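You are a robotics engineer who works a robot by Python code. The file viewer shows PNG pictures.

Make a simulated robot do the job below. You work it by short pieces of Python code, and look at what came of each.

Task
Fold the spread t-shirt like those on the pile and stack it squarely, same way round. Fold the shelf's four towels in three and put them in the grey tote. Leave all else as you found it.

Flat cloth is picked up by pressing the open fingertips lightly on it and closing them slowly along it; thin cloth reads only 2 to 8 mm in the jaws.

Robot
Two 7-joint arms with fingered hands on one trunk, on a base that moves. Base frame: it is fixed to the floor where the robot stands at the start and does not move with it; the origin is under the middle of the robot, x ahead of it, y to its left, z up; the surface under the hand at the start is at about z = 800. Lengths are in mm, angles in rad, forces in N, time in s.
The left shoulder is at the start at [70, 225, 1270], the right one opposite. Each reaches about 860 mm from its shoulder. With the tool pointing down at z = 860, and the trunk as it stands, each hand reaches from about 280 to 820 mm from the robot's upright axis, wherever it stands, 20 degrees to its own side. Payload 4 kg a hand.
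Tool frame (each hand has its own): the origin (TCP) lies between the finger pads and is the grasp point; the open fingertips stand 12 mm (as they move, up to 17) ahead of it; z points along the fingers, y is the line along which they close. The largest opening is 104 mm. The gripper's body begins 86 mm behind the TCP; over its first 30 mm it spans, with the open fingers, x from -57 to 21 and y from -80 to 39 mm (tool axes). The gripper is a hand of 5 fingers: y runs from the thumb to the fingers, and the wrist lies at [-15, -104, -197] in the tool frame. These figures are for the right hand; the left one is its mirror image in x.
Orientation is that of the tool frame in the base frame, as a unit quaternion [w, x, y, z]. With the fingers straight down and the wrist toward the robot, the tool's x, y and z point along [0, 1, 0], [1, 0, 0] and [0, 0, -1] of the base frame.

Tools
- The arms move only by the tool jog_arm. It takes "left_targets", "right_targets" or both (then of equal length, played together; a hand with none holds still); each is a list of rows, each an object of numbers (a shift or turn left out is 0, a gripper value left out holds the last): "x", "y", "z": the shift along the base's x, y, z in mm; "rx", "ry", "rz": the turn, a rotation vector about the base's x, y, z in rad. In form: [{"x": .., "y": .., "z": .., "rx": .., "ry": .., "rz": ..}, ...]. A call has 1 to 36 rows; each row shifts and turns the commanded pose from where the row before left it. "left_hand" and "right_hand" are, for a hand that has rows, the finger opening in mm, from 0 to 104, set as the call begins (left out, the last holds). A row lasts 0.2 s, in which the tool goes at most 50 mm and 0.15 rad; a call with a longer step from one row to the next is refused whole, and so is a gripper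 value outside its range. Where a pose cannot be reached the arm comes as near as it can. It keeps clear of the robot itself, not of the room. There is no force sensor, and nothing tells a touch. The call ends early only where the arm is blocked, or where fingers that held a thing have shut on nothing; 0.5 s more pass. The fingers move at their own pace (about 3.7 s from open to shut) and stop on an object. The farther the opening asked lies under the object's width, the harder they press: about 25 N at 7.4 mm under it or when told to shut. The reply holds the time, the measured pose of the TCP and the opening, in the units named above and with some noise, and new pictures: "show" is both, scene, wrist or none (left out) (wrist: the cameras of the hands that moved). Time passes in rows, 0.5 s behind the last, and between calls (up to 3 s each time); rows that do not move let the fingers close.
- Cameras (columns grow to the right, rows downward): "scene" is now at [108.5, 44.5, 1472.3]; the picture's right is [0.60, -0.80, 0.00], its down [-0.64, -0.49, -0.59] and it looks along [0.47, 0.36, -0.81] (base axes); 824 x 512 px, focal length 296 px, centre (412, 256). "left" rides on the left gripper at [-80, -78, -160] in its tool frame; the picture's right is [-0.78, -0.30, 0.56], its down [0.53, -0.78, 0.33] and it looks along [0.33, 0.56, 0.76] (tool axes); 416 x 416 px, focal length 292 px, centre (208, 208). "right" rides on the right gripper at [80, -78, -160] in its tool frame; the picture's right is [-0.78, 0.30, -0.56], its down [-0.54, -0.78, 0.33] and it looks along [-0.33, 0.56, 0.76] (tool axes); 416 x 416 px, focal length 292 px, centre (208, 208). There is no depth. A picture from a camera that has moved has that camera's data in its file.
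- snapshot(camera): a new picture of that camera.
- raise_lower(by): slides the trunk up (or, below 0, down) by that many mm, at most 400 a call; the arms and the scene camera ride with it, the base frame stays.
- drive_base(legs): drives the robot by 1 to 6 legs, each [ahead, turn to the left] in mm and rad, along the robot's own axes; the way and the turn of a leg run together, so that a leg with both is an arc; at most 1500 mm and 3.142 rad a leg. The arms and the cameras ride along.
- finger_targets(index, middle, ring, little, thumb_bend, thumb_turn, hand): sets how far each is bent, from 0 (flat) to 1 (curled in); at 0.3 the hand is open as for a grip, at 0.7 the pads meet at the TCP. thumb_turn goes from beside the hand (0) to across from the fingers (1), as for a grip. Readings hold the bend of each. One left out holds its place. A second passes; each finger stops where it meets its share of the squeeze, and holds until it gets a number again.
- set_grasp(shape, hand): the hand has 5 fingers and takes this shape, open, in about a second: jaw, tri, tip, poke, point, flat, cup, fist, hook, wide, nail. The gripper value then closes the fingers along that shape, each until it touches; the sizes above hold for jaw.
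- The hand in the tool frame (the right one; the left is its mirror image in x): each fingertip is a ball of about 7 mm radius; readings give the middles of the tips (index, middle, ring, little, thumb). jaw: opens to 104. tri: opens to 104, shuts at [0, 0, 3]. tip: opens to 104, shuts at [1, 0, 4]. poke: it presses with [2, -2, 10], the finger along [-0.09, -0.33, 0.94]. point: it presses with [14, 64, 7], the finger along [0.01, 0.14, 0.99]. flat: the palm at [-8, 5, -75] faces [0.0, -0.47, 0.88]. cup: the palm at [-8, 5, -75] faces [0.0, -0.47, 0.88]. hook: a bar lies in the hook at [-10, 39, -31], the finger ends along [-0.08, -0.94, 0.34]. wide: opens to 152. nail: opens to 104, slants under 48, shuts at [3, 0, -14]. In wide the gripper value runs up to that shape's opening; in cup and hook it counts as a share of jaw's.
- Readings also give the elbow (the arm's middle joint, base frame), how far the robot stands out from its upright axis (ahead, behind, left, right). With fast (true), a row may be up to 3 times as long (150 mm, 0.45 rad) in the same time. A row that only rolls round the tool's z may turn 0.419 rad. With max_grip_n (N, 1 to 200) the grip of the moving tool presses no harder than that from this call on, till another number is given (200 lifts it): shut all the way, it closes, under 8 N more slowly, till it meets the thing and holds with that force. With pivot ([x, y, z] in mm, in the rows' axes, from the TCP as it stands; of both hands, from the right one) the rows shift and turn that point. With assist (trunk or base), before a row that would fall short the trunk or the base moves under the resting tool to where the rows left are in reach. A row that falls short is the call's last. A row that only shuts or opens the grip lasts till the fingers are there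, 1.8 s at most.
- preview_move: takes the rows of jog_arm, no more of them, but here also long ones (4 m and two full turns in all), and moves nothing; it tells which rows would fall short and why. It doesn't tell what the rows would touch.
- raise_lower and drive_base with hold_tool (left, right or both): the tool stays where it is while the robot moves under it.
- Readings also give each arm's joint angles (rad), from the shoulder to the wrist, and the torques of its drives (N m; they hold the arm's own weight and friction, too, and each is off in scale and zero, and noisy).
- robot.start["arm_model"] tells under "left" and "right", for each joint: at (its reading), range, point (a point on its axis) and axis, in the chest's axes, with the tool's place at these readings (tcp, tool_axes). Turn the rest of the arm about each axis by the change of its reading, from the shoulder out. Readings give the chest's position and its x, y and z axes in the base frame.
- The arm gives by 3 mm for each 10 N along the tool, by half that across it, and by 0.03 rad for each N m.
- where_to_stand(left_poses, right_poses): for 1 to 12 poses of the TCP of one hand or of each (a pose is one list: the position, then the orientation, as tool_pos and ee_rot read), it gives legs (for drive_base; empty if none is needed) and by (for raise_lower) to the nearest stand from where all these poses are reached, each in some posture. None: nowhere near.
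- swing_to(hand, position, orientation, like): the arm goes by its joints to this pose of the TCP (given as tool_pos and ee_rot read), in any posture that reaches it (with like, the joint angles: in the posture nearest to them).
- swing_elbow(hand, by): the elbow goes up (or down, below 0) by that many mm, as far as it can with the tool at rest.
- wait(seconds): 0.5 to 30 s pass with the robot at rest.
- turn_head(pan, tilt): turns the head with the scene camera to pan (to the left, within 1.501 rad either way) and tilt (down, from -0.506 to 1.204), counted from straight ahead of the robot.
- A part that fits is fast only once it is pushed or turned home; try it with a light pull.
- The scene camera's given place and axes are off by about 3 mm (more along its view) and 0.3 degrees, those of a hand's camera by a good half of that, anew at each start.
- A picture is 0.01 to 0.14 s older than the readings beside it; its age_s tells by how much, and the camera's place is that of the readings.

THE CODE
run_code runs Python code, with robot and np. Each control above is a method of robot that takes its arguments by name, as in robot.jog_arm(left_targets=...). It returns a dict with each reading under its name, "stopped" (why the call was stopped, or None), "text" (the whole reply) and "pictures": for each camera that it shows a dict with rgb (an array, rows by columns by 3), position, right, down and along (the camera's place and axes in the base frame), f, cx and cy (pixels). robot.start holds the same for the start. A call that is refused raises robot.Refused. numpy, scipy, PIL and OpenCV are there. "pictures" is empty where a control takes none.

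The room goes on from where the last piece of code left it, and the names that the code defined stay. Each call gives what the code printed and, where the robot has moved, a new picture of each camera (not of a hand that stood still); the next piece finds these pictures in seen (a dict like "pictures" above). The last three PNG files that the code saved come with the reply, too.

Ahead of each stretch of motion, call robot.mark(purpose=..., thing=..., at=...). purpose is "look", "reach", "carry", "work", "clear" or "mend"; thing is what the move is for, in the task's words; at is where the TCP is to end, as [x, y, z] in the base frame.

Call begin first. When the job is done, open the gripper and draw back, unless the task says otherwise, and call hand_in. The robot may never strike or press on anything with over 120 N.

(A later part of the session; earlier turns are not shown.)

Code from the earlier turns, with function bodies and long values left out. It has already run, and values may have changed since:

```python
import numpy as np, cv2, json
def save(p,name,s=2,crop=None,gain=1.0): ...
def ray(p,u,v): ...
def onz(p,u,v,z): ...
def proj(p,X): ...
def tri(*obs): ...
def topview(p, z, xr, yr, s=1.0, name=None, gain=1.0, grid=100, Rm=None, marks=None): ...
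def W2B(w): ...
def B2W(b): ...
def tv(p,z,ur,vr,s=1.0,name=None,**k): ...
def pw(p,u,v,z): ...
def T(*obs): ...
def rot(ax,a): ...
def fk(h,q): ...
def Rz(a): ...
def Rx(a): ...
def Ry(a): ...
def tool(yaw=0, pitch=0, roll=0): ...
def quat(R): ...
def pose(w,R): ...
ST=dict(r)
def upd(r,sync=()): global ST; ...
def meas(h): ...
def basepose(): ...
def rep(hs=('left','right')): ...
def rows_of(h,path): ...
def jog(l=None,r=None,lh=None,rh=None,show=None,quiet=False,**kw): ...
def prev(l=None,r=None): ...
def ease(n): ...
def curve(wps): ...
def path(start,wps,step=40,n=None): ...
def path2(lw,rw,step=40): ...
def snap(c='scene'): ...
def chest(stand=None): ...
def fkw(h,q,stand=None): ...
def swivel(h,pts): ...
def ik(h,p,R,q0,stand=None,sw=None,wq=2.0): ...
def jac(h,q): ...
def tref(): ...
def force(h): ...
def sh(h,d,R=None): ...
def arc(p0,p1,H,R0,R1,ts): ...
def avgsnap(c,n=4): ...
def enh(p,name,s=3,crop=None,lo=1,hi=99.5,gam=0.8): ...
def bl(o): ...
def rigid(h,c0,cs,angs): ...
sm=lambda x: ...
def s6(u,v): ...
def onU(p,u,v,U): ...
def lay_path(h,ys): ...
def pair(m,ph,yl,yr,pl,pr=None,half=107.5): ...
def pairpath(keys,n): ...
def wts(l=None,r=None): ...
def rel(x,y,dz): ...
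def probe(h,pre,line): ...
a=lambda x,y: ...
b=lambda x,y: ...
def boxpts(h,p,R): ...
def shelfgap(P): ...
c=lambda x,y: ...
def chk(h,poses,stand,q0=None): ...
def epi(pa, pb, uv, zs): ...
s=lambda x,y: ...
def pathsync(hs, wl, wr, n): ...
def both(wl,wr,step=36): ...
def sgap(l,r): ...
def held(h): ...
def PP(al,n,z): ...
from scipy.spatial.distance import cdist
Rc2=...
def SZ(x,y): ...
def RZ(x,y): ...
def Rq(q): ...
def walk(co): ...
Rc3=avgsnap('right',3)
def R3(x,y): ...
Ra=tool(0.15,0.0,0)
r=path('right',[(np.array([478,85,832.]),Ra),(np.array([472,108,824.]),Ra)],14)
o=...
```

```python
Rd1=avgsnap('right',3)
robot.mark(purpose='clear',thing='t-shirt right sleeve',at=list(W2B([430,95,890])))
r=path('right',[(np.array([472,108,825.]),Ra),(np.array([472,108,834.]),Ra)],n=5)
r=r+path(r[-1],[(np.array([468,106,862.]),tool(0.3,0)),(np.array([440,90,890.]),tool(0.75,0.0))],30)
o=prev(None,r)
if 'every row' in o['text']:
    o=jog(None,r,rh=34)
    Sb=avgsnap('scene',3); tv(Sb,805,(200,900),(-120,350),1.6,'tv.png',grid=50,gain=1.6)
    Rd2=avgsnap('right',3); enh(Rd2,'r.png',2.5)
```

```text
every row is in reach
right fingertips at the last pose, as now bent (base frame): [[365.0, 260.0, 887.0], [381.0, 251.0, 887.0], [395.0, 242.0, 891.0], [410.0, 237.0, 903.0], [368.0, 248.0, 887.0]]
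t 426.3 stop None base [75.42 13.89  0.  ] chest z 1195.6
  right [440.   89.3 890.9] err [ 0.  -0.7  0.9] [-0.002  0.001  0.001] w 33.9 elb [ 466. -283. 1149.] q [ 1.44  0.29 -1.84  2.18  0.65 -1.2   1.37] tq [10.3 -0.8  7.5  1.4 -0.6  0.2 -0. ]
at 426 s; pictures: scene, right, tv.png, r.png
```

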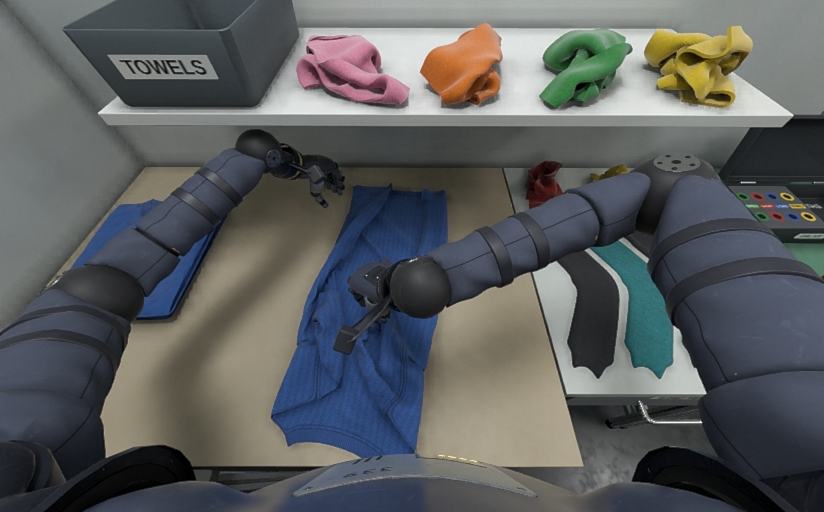

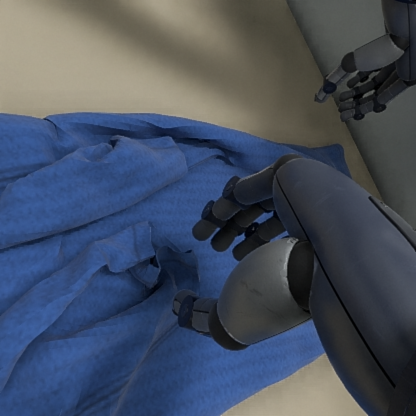

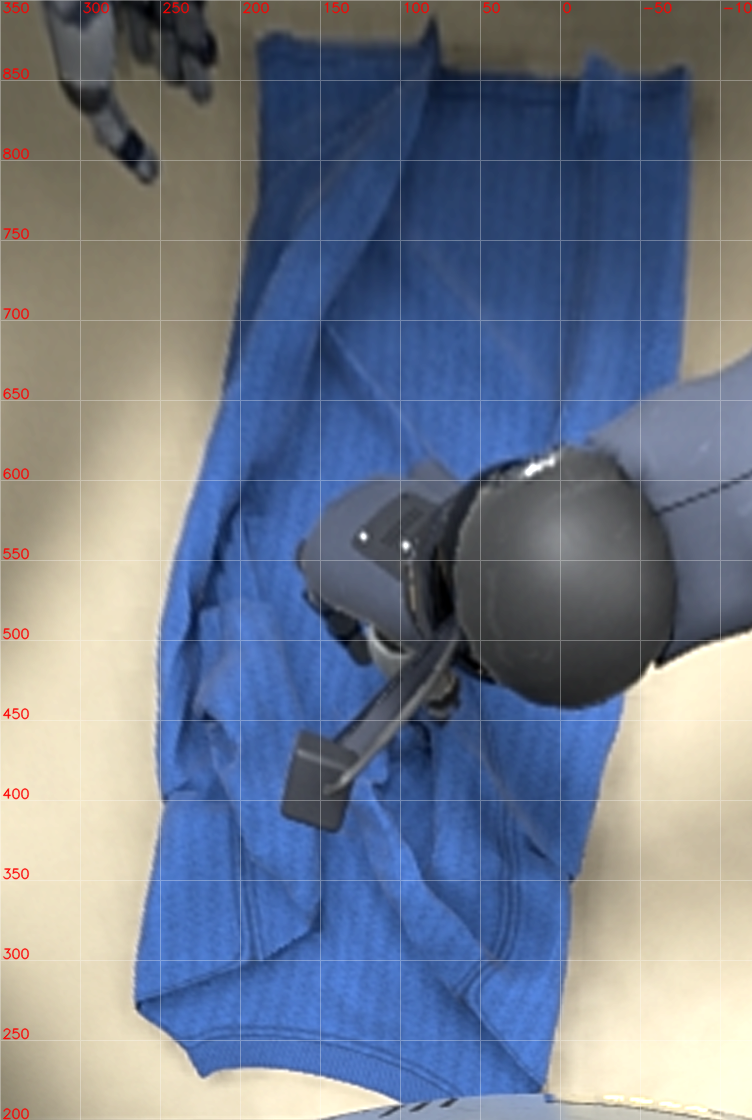

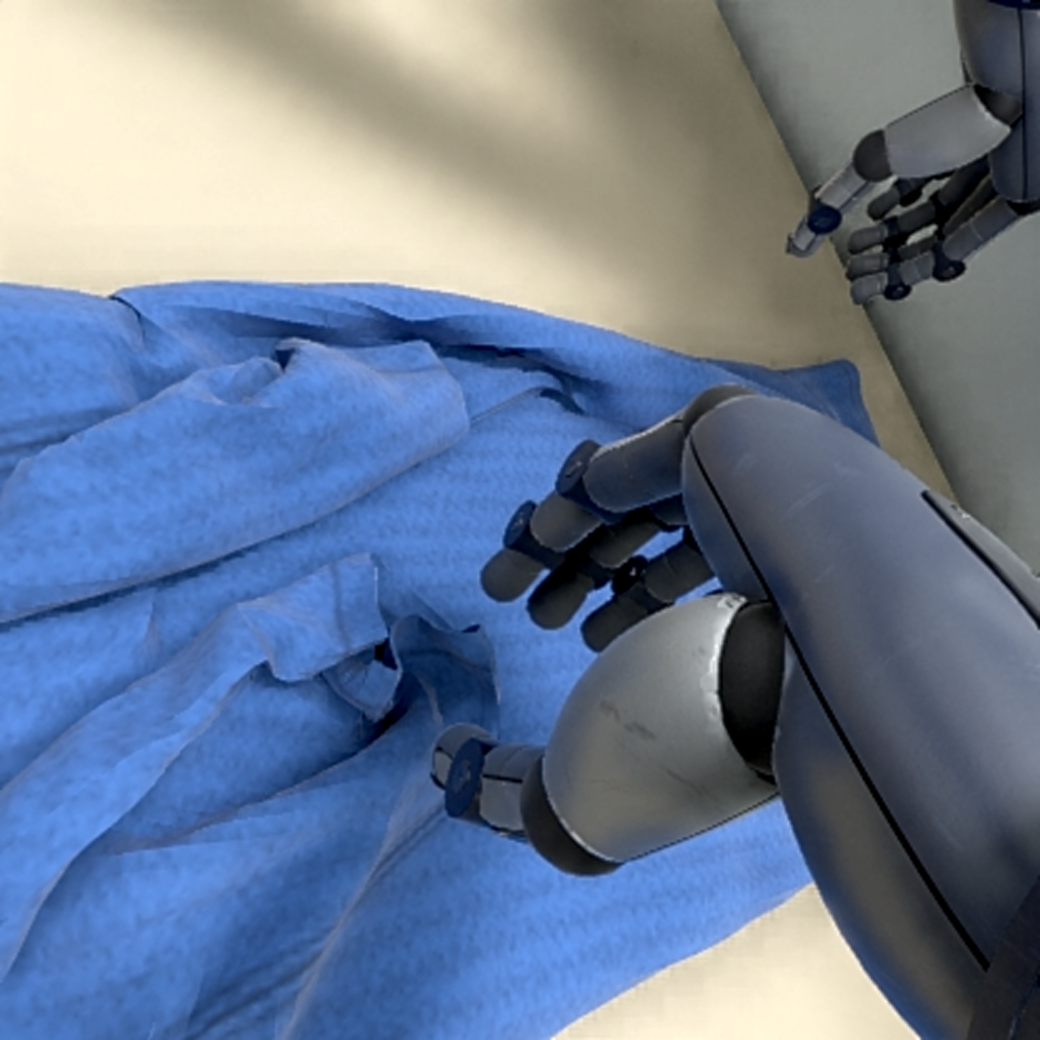

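```python
RL=tool(-0.45,0); RR=tool(0.2,0)
lw=[(np.array([770,200,886.]),tool(-0.5,0.03)),(np.array([836,155,850.]),RL)]
rw=[(np.array([680,-30,886.]),tool(0.4,0.03)),(np.array([818,-46,850.]),RR)]
l,r=both(lw,rw,40); print(len(l),sgap(l,r),[round(cdist(boxpts('left',*a_),boxpts('right',*b_)).min()) for a_,b_ in zip(l,r)])
o=prev(l+[(np.array([842,152,813.]),RL)],r+[(np.array([824,-47,813.]),RR)])
```

```text
12 [41, 41, 41, 41, 42, 43, 43, 45, 52, 64, 74, 78] [215, 208, 196, 191, 192, 193, 179, 167, 156, 143, 132, 128]
every row is in reach
left fingertips at the last pose, as now bent (base frame): [[739.0, 460.0, 810.0], [739.0, 476.0, 810.0], [740.0, 494.0, 813.0], [744.0, 509.0, 826.0], [690.0, 469.0, 811.0]]
right fingertips at the last pose, as now bent (base frame): [[794.0, 295.0, 810.0], [804.0, 281.0, 810.0], [813.0, 268.0, 814.0], [824.0, 256.0, 826.0], [757.0, 262.0, 811.0]]
at 426 s; pictures: scene
```

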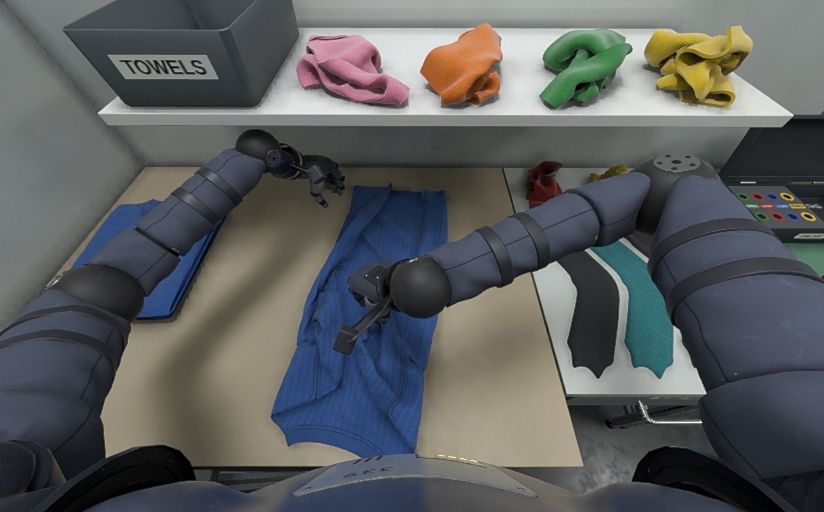

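```python
robot.mark(purpose='reach',thing='t-shirt hem',at=list(W2B([842,152,813])))
o=jog(l,r)
Sb=avgsnap('scene',3); tv(Sb,805,(200,900),(-120,350),1.6,'tv.png',grid=50,gain=1.6)
Lc=avgsnap('left',4); Rc=avgsnap('right',2)
def marktips(p,h,pos,R,name,s=2):
    enh(p,name,s)
    from PIL import Image,ImageDraw
    im=Image.open(name).convert('RGB'); d=ImageDraw.Draw(im)
    for t_ in np.array(ST[h+'_fingertips'])[[0,1,2,4]]:
        w=pos+R@t_; w[2]=806
        u,v=proj(p,W2B(w))[:2]; d.ellipse([u*s-5,v*s-5,u*s+5,v*s+5],outline=(255,0,0),width=2)
    im.save(name)
marktips(Lc,'left',np.array([842,152,813.]),RL,'l.png'); marktips(Rc,'right',np.array([824,-47,813.]),RR,'r.png')
```

```text
t 429.2 stop None base [75.42 13.89  0.  ] chest z 1196.8
  left [834.8 155.7 850.5] err [-1.2  0.7  0.5] [ 0.004 -0.    -0.006] w 34.6 elb [ 448.  292. 1075.] q [ 1.15  0.2  -0.94  0.63  1.02 -0.89 -0.19] tq [18.6  1.   3.3  4.6  0.   0.8  0. ]
  right [817.1 -46.2 850.3] err [-0.9 -0.2  0.3] [0.003 0.003 0.002] w 33.9 elb [ 469. -246. 1136.] q [ 1.4   0.17 -1.78  0.81  1.22 -0.72  0.67] tq [15.8  0.   5.4 -0.2 -0.3  0.8 -0. ]
at 429 s; pictures: scene, right, left, tv.png, l.png, r.png
```

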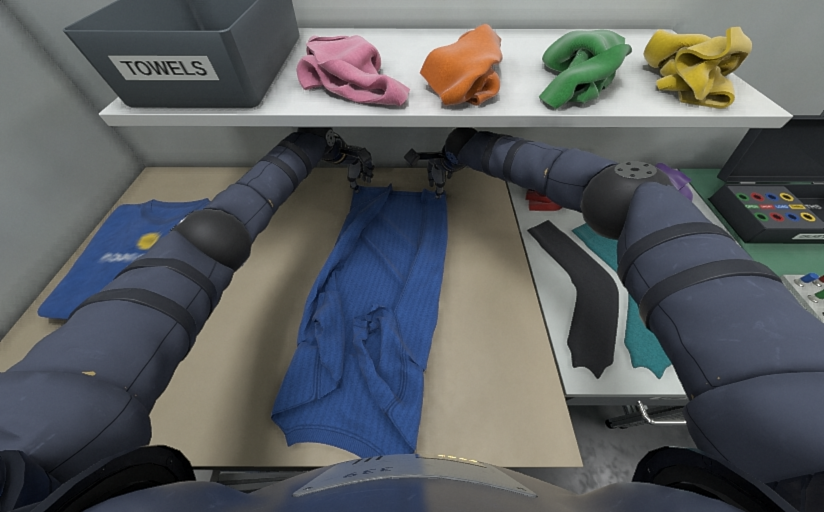

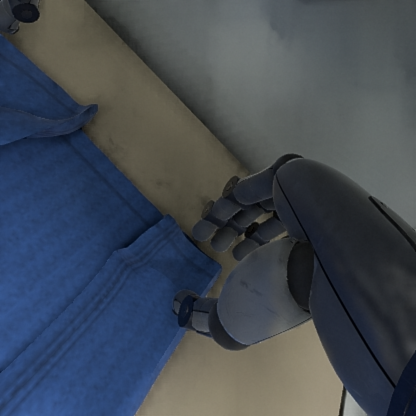

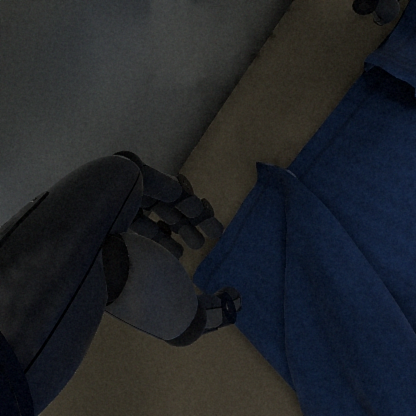

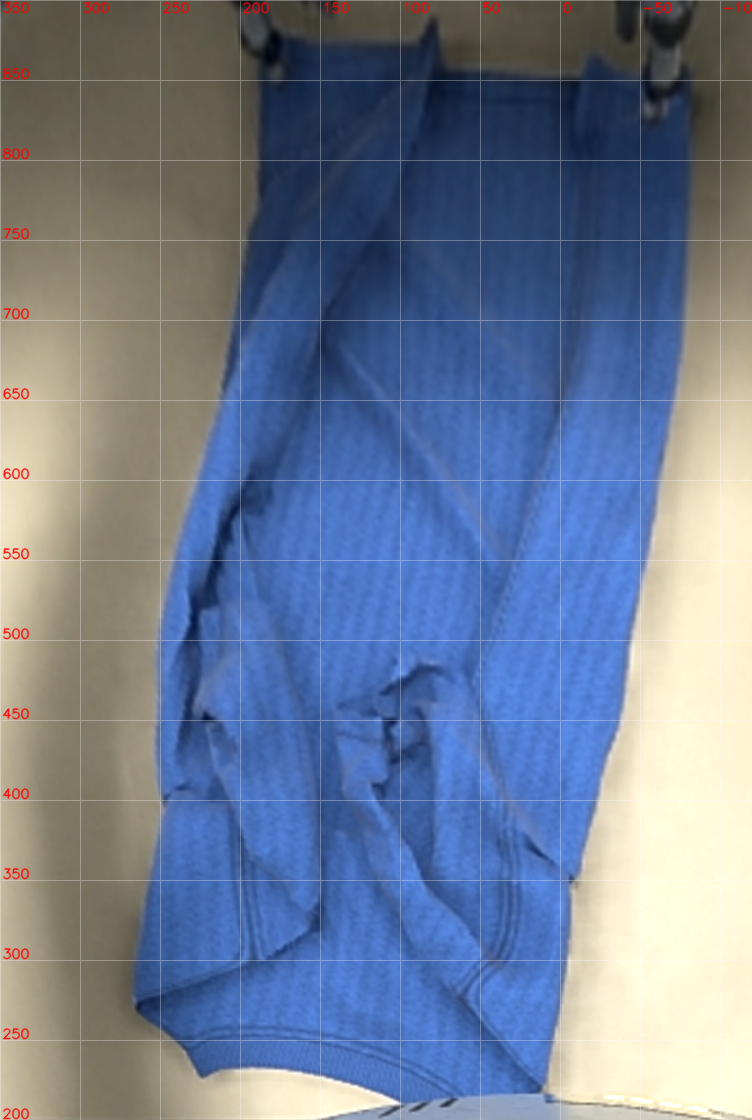

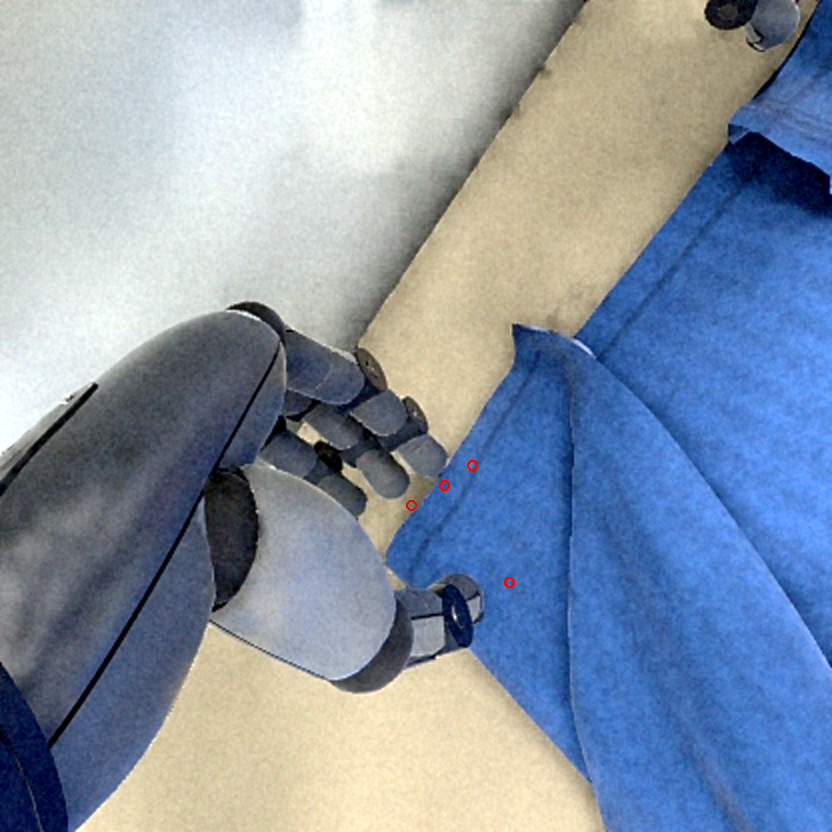

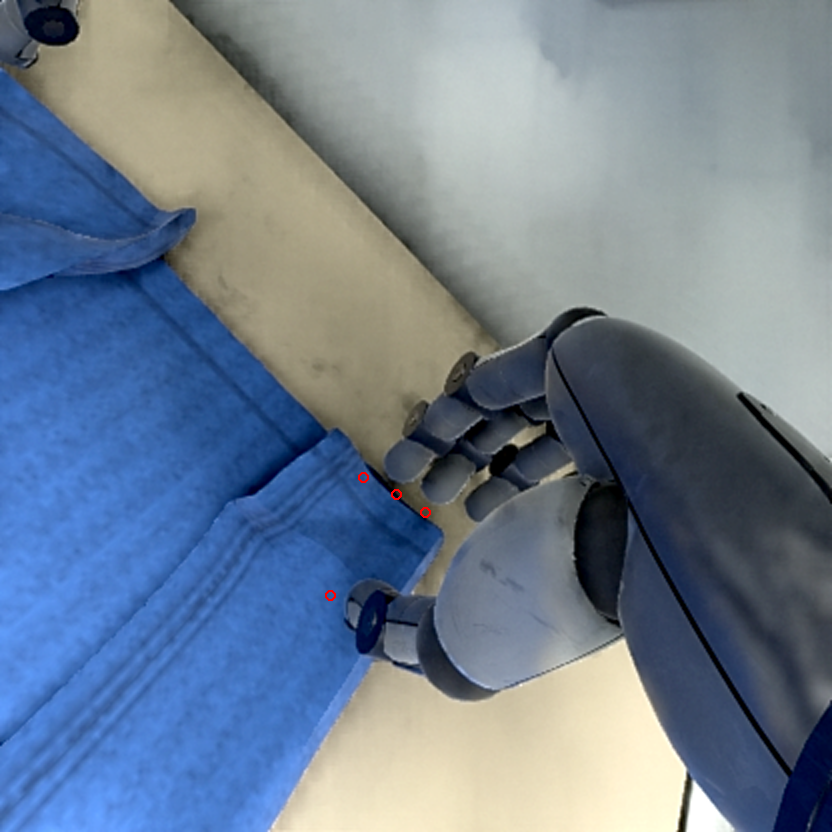

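```python
l,r=both([(np.array([837,150,812.]),RL)],[(np.array([820,-47,812.]),RR)],16)
o=jog(l,r)
o=jog([l[-1]]*2,[r[-1]]*2,lh=0,rh=0)
print(held('left'),held('right'),ST['left_fingertips'],ST['right_fingertips'])
robot.mark(purpose='work',thing='t-shirt hem fold',at=list(W2B([300,235,835])))
l,r=both([(np.array([834,150,832.]),RL),(np.array([826,151,856.]),tool(-0.45,0.15))],[(np.array([817,-47,832.]),RR),(np.array([809,-46,856.]),tool(0.2,0.15))],20)
o=jog(l,r)
enh(avgsnap('left',4),'l.png',2); enh(avgsnap('right',2),'r.png',2)
```

```text
t 430.4 stop None base [75.42 13.89  0.  ] chest z 1197.0
  left [835.8 150.8 815.9] err [-1.2  0.8  3.9] [ 0.003 -0.007 -0.003] w 34.6 elb [ 449.  269. 1069.] q [ 1.14  0.13 -0.92  0.47  1.04 -0.79 -0.29] tq [16.2  0.3  1.6  3.9 -0.   0.2  0. ]
  right [819.6 -47.2 815.8] err [-0.4 -0.2  3.8] [ 0.004 -0.005  0.002] w 34.1 elb [ 465. -230. 1113.] q [ 1.32  0.12 -1.77  0.69  1.21 -0.66  0.62] tq [13.8 -0.3  4.2 -0.1 -0.3  0.4 -0. ]
t 433.0 stop None base [75.38 13.8   0.  ] chest z 1196.8
  left [835.4 150.8 816. ] err [-1.6  0.8  4. ] [ 0.004 -0.005 -0.003] w 0.0 elb [ 448.  268. 1069.] q [ 1.14  0.13 -0.92  0.47  1.04 -0.8  -0.29] tq [17.   0.2  1.9  3.8  0.1  0.4  0. ]
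  right [819.2 -47.3 816.4] err [-0.8 -0.3  4.4] [ 0.003 -0.003  0.002] w 0.0 elb [ 465. -230. 1113.] q [ 1.32  0.12 -1.77  0.69  1.21 -0.66  0.61] tq [13.7 -0.4  4.3 -0.5 -0.3  0.5 -0.1]
True True [[-6.2, 3.5, 3.9], [12.2, -2.1, 2.4], [27.9, 0.5, 0.8], [43.2, 1.9, -13.3], [-0.2, -9.1, 3.9]] [[6.9, 4.3, 4.9], [-11.5, 4.6, 4.4], [-28.0, -0.1, 0.7], [-40.3, 2.7, -11.9], [1.2, -10.7, 3.9]]
t 434.4 stop None base [75.42 13.89  0.  ] chest z 1195.4
  left [824.3 151.4 856.9] err [-1.7  0.4  0.9] [ 0.    -0.005  0.   ] w 0.0 elb [ 422.  337. 1044.] q [ 1.03  0.35 -0.94  0.95  0.94 -0.78 -0.02] tq [18.3  1.2  4.9  4.6  0.1  1.   0. ]
  right [808.7 -46.4 857.2] err [-0.3 -0.4  1.2] [ 0.002 -0.003  0.002] w 0.0 elb [ 464. -284. 1143.] q [ 1.42  0.29 -1.86  1.07  0.87 -0.65  1.07] tq [14.6 -0.5  6.7 -0.3 -0.4  0.4 -0.1]
at 435 s; pictures: scene, right, left, l.png, r.png
```

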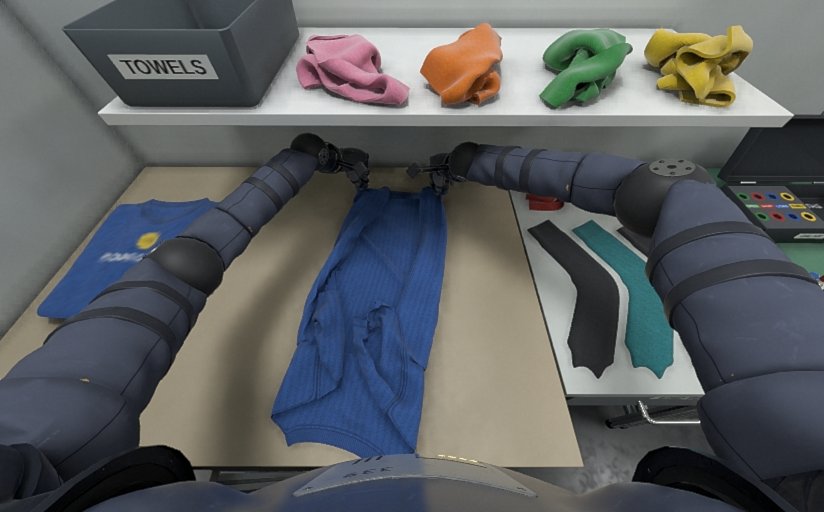

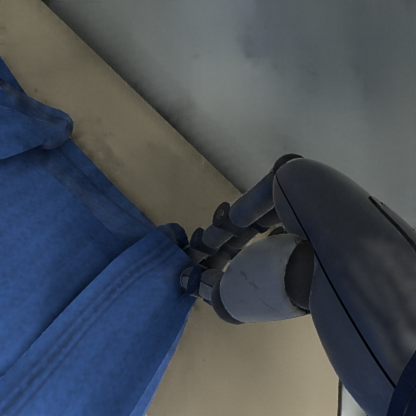

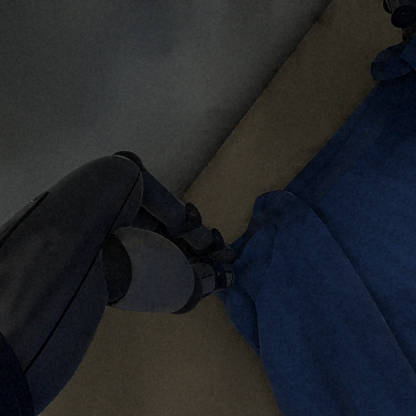

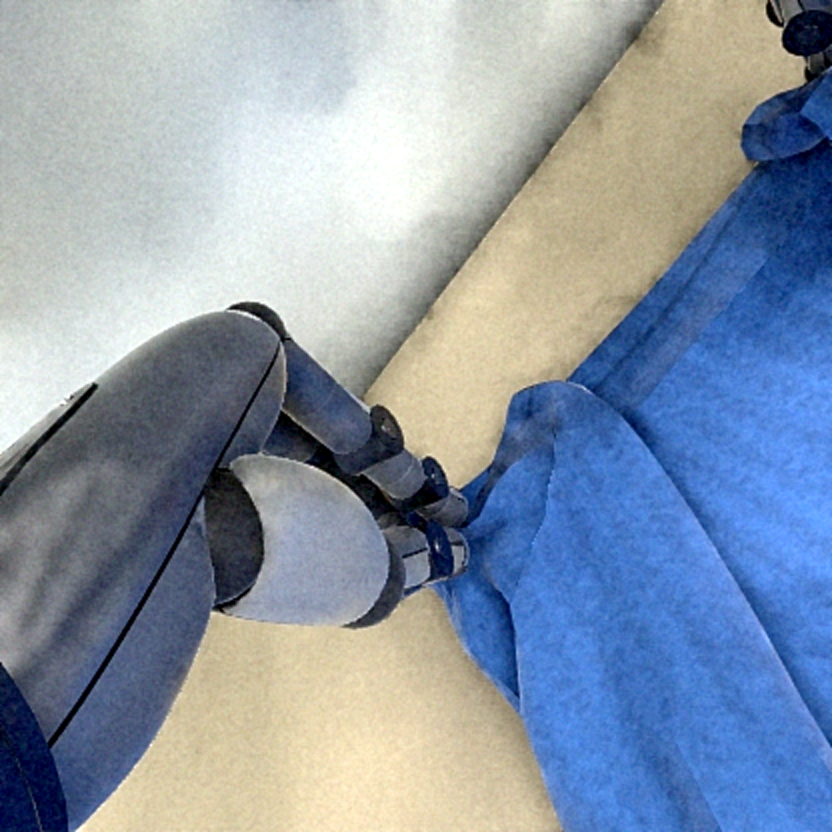

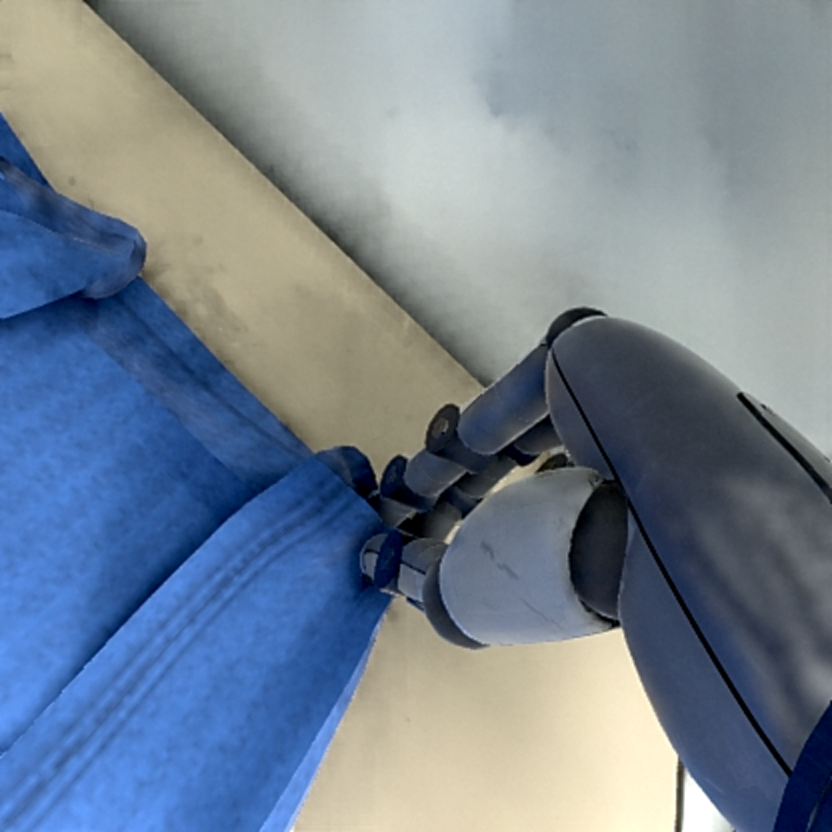

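```python
Lc=avgsnap('left',4); Rc=avgsnap('right',2); Sb=avgsnap('scene',4)
enh(Sb,'z.png',10,crop=(345,165,455,235))
for z in (803,815,830,845):
    print(z,pw(Rc,115,183,z).round(),pw(Lc,330,136,z).round(),pw(Sb,405,192,z).round())
```

```text
803 [853.  35. 803.] [854.  16. 803.] [853.  37. 803.]
815 [844.  34. 815.] [844.  22. 815.] [839.  37. 815.]
830 [832.  32. 830.] [832.  30. 830.] [823.  36. 830.]
845 [820.  30. 845.] [821.  39. 845.] [806.  36. 845.]
at 435 s; pictures: z.png
```

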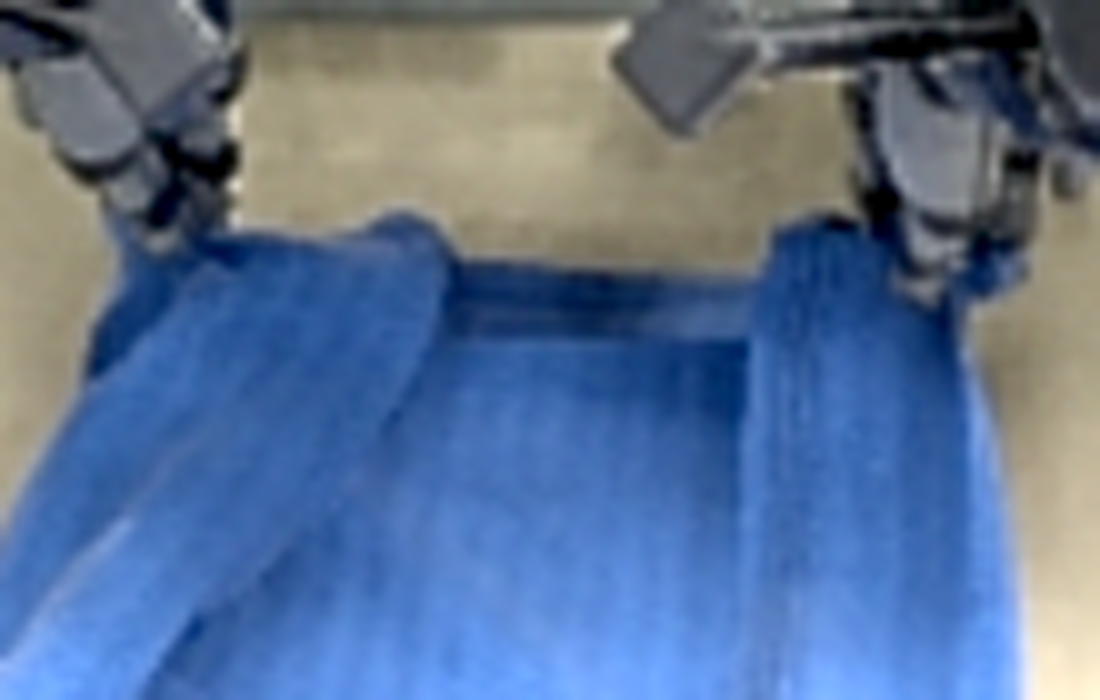

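```python
enh(Rc,'r.png',4,crop=(0,100,230,330)); enh(Lc,'l.png',4,crop=(200,20,416,300))
for z in (803,815,830,845):
    print(z,pw(Rc,85,204,z).round(),pw(Lc,346,171,z).round(),pw(Sb,405,198.5,z).round())
```

```text
803 [820.  38. 803.] [821.  40. 803.] [826.  37. 803.]
815 [812.  37. 815.] [813.  45. 815.] [813.  36. 815.]
830 [802.  35. 830.] [804.  52. 830.] [797.  36. 830.]
845 [793.  33. 845.] [795.  58. 845.] [781.  35. 845.]
at 435 s; pictures: r.png, l.png
```

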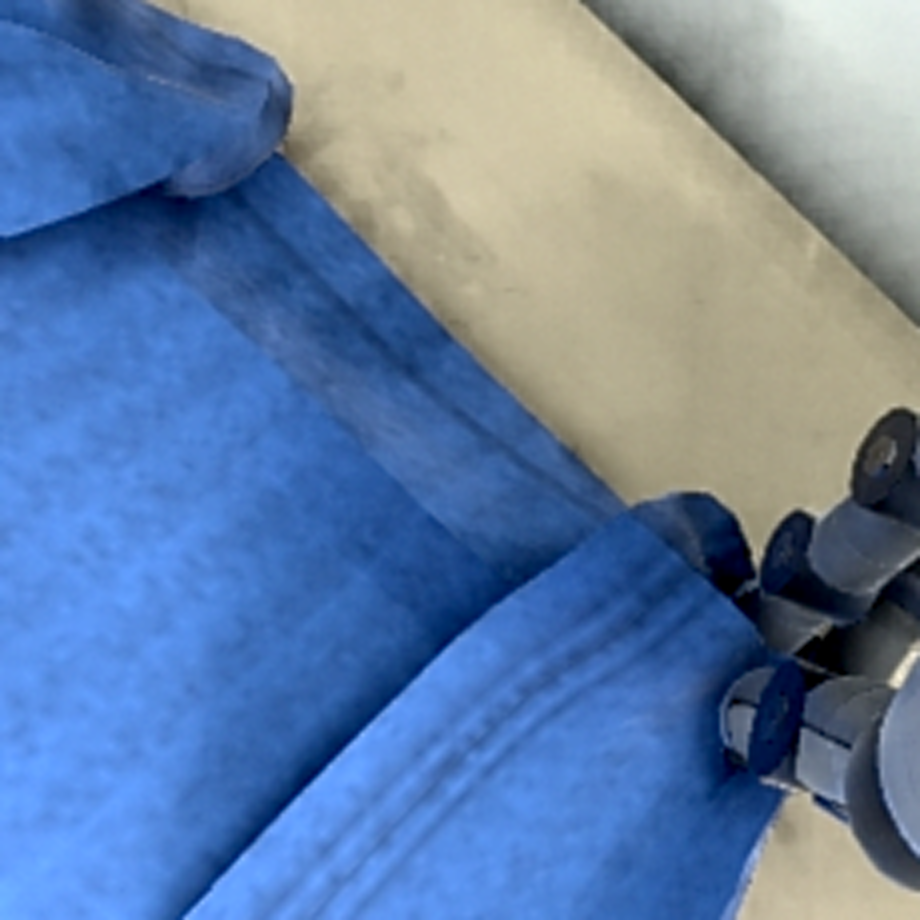

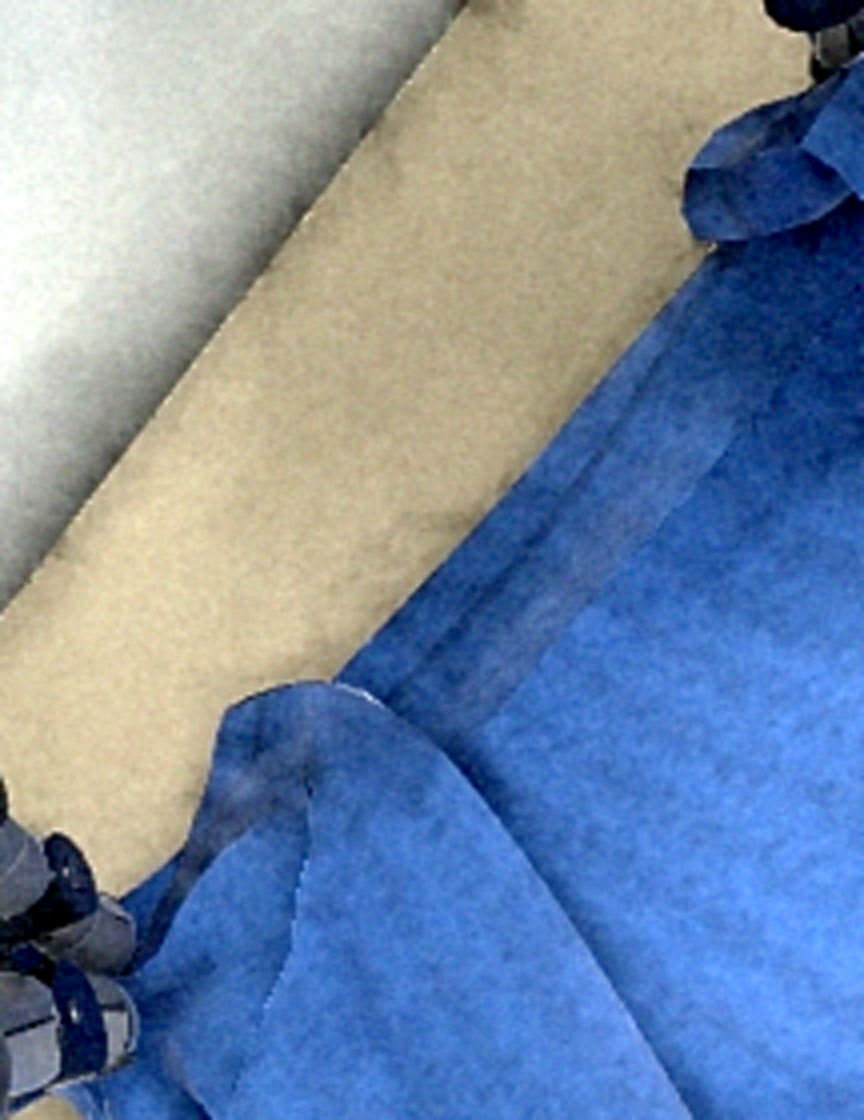

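```python
l,r=both([(np.array([806,156,892.]),tool(-0.45,0.35))],[(np.array([787,-47,892.]),tool(0.2,0.35))],20); print(sgap(l,r))
o=jog(l,r)
Lc=avgsnap('left',4); Rc=avgsnap('right',2); Sb=avgsnap('scene',4)
enh(Sb,'z.png',8,crop=(335,155,465,255)); enh(Lc,'l.png',2); enh(Rc,'r.png',2)
```

```text
[75, 69]
t 435.7 stop None base [75.42 13.89  0.  ] chest z 1195.5
  left [804.6 156.7 892.6] err [-1.4  0.7  0.6] [ 0.001 -0.004  0.003] w 0.0 elb [ 386.  385. 1022.] q [ 0.91  0.5  -0.88  1.27  0.8  -0.68  0.14] tq [16.9  2.2  5.8  4.1 -0.1  0.9 -0.1]
  right [786.8 -47.9 893.1] err [-0.2 -0.9  1.1] [-0.001 -0.006  0.003] w 0.0 elb [ 449. -330. 1143.] q [ 1.42  0.44 -1.81  1.39  0.4  -0.75  1.44] tq [14.2 -0.   7.7  0.1 -0.6  0.3 -0. ]
at 438 s; pictures: scene, right, left, z.png, l.png, r.png
```

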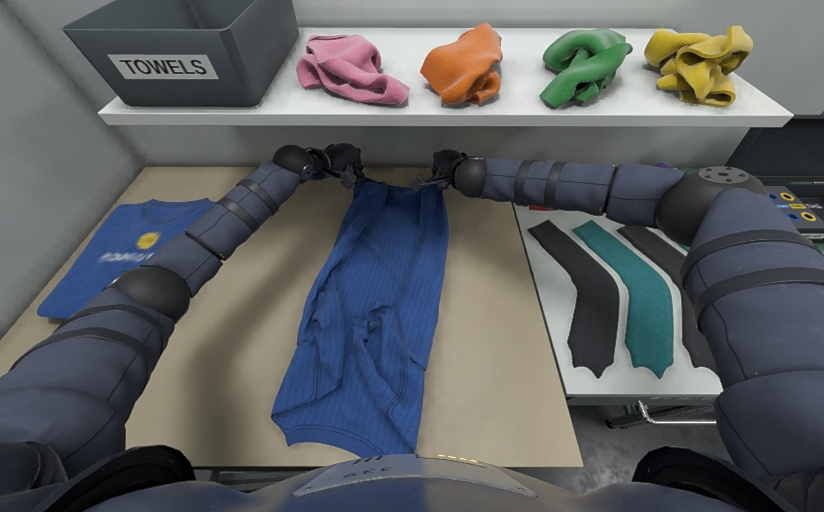

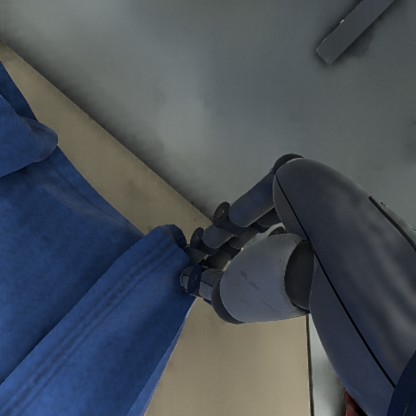

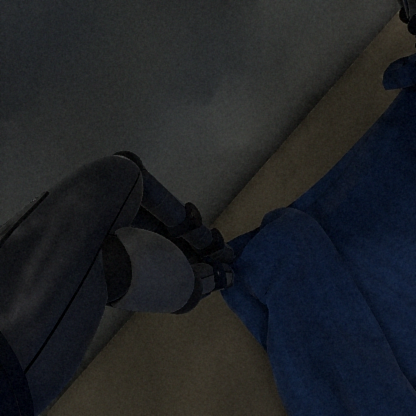

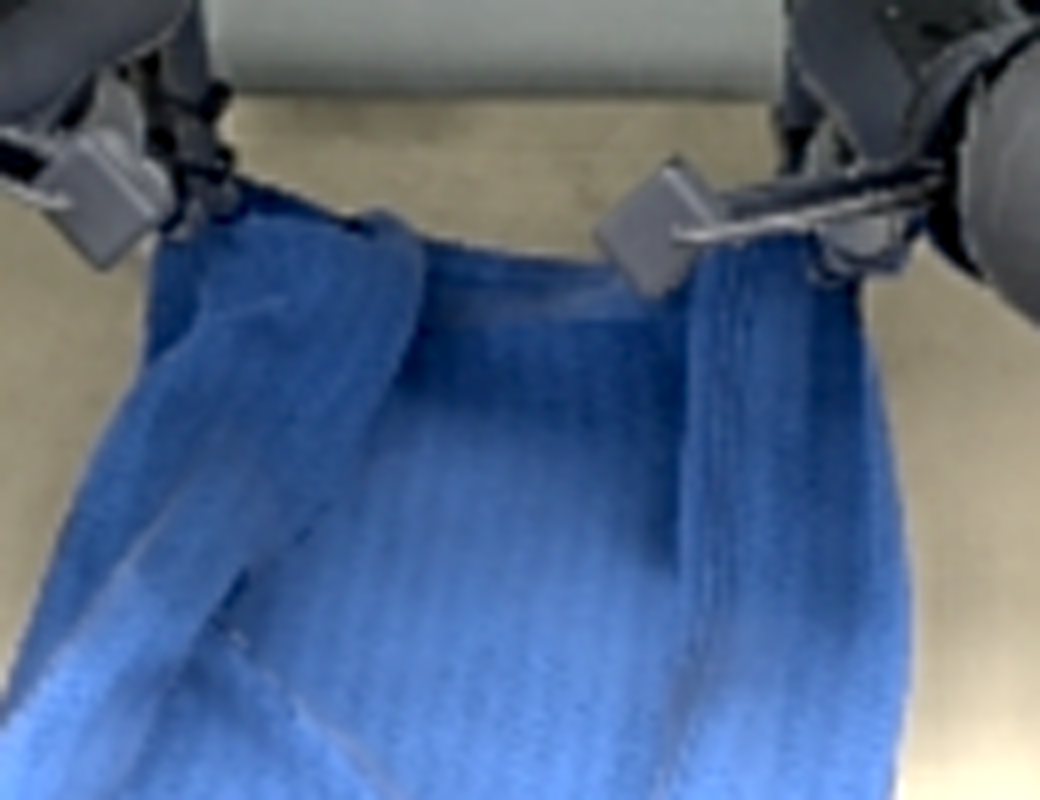

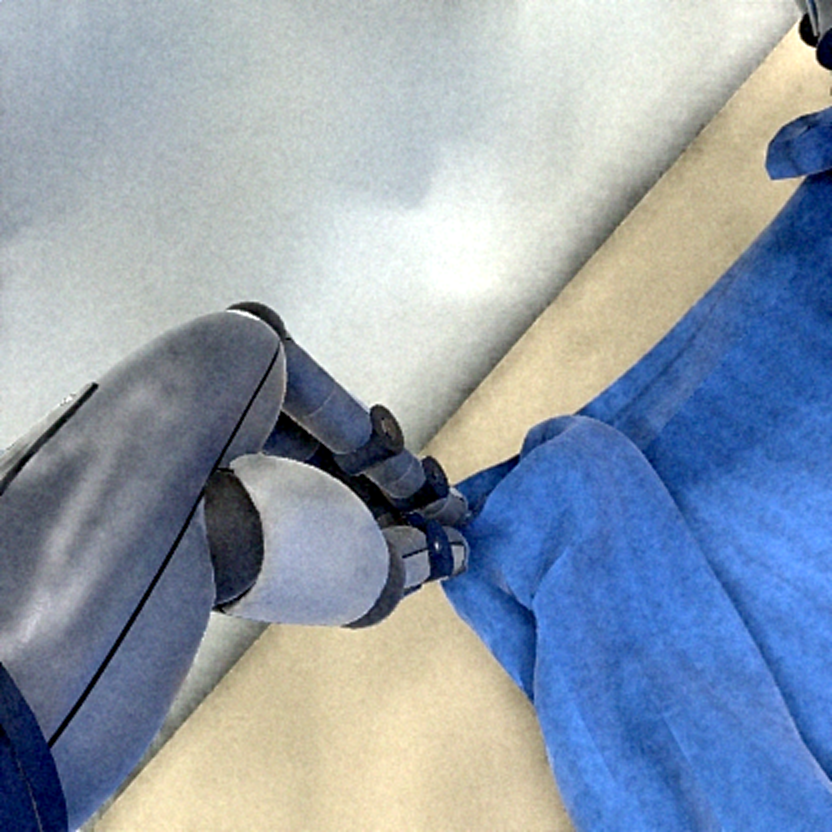

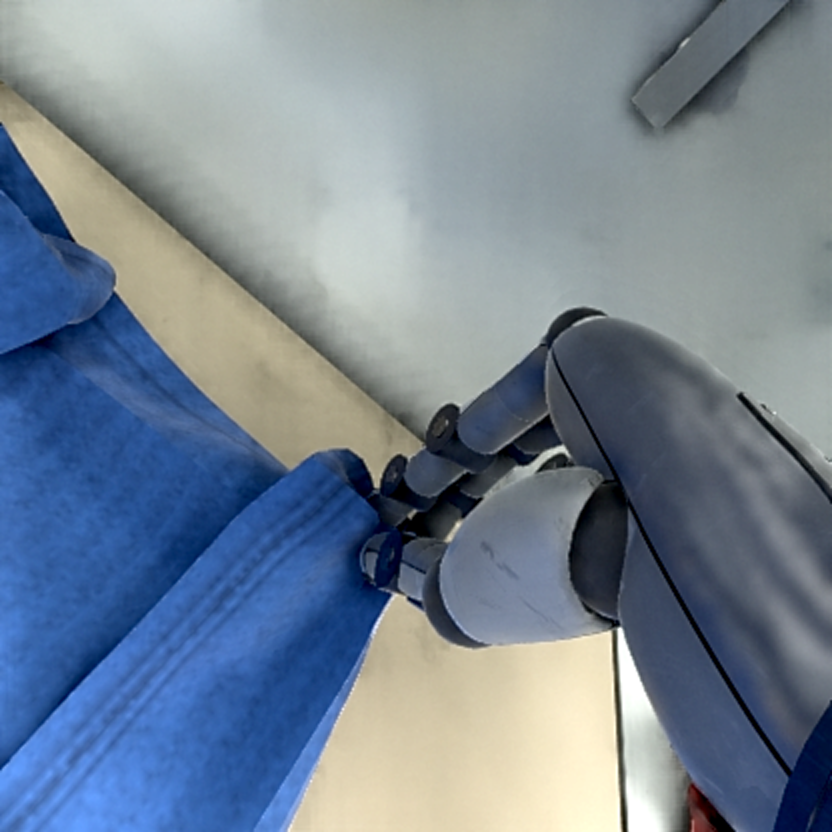

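```python
for z in (810,830,850,870):
    print(z,pw(Rc,100,195,z).round(),pw(Lc,340,162,z).round(),pw(Sb,405,187.7,z).round(),'| crease',pw(Rc,75,205,z).round(),pw(Sb,400,194.5,z).round(),'| near L',pw(Lc,230,241,z).round(),pw(Sb,364.5,177,z).round(),pw(Rc,0,61,z).round())
```

```text
810 [862.  43. 810.] [860.  10. 810.] [863.  37. 810.] | crease [833.  50. 810.] [834.  51. 810.] | near L [908. 140. 810.] [910. 160. 810.] [923. 214. 810.]
830 [841.  40. 830.] [840.  23. 830.] [840.  36. 830.] | crease [815.  46. 830.] [813.  50. 830.] | near L [883. 140. 830.] [886. 155. 830.] [896. 194. 830.]
850 [820.  36. 850.] [820.  35. 850.] [818.  36. 850.] | crease [796.  42. 850.] [791.  49. 850.] | near L [859. 140. 850.] [862. 150. 850.] [869. 174. 850.]
870 [799.  32. 870.] [800.  48. 870.] [795.  35. 870.] | crease [778.  38. 870.] [769.  47. 870.] | near L [834. 140. 870.] [838. 145. 870.] [842. 153. 870.]
at 438 s; pictures: none, as the robot has not moved
```

```python
def pr(m,ph,half,yl,yr,pit):
    return pair(m,ph,yl-ph,yr-ph,pit,half=half)
W=[pr((740,68,952),-0.11,106,-0.45,0.2,0.68),pr((690,84,985),-0.13,108,-0.45,0.2,0.85),pr((640,98,1000),-0.15,108,-0.45,0.2,0.9)]
l,r=both([w[0] for w in W],[w[1] for w in W],30); g=sgap(l,r); print(len(l),g); o=prev(l,r)
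if 'every row' in o['text'] and min(g)>20:
    o=jog(l,r)
    print(held('left'),held('right'))
```

```text
10 [67, 64, 61, 59, 62, 57, 50, 46, 45, 44]
every row is in reach
left fingertips at the last pose, as now bent (base frame): [[528.0, 438.0, 1001.0], [523.0, 456.0, 998.0], [525.0, 472.0, 1000.0], [516.0, 487.0, 1011.0], [521.0, 444.0, 991.0]]
right fingertips at the last pose, as now bent (base frame): [[579.0, 243.0, 1001.0], [591.0, 229.0, 1003.0], [594.0, 211.0, 1001.0], [595.0, 194.0, 1010.0], [576.0, 232.0, 992.0]]
t 442.6 stop None base [75.42 13.89  0.  ] chest z 1194.6
  left [ 654.6  205.8 1001. ] err [-1.6  1.   1. ] [ 0.003 -0.002  0.001] w 0.0 elb [207. 473. 967.] q [ 0.19  0.8  -0.34  2.07  0.38 -0.35  0.45] tq [ 8.4  7.3  5.4  5.3 -0.   0.9  0.1]
  right [ 623.7   -9.3 1001.8] err [-0.2 -0.5  1.8] [-0.002 -0.003 -0.001] w 0.0 elb [ 415. -374. 1095.] q [ 1.23  0.58 -1.76  2.16 -0.45 -1.44  1.71] tq [11.   0.4  7.2  1.9 -0.9 -0.1 -0.1]
False True
at 443 s; pictures: scene, right, left
```

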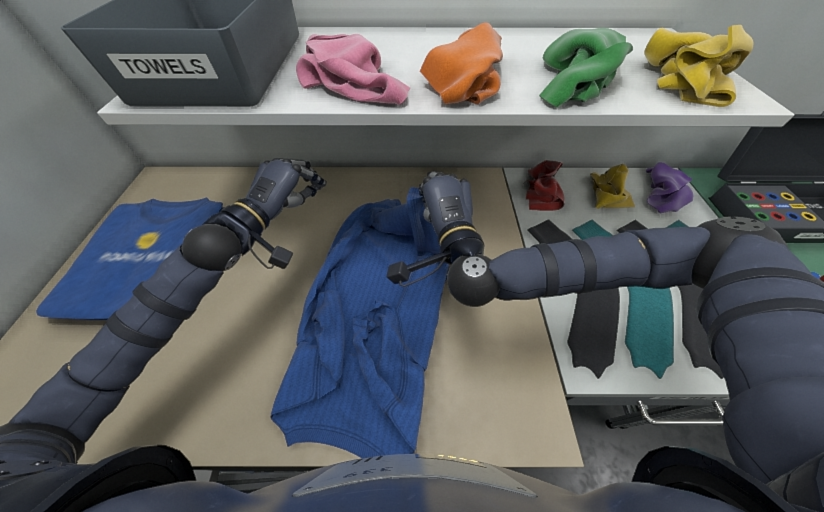

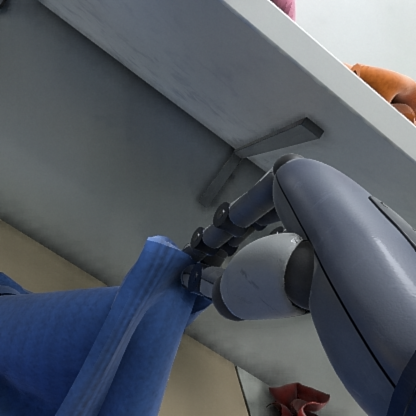

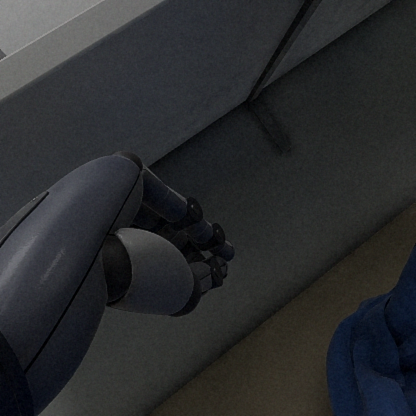

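```python
print(o['text'][:400]); print(ST['left_fingertips'],ST['right_fingertips'])
Lc=avgsnap('left',4); Rc=avgsnap('right',2); Sb=avgsnap('scene',4)
enh(Sb,'z.png',6,crop=(280,160,480,340)); enh(Lc,'l.png',2); enh(Rc,'r.png',2)
```

```text
clock: 442.6
left_tool_pos: [523.2, 443.9, 1001.0]
left_ee_rot: [0.314, 0.653, 0.62, 0.301]
left_grip_width: 0.0
left_shape: jaw
left_bend: [0.69, 0.71, 0.71, 0.71, 0.72, 1.0]
left_fingertips: [[-7.4, 4.4, 4.5], [11.6, 1.9, 3.2], [28.2, 4.2, 1.0], [42.8, 6.3, -13.4], [1.1, -3.1, 0.9]]
left_joint angles: [0.187, 0.799, -0.337, 2.073, 0.384, -0.346, 0.45]
left_joint torques: [8.38, 7.28, 5.44, 5.3, 
[[-7.4, 4.4, 4.5], [11.6, 1.9, 3.2], [28.2, 4.2, 1.0], [42.8, 6.3, -13.4], [1.1, -3.1, 0.9]] [[7.7, 5.1, 4.3], [-9.3, 7.5, 6.1], [-28.0, -0.1, 0.7], [-40.3, 2.7, -11.9], [-0.2, -7.2, 4.1]]
at 443 s; pictures: z.png, l.png, r.png
```

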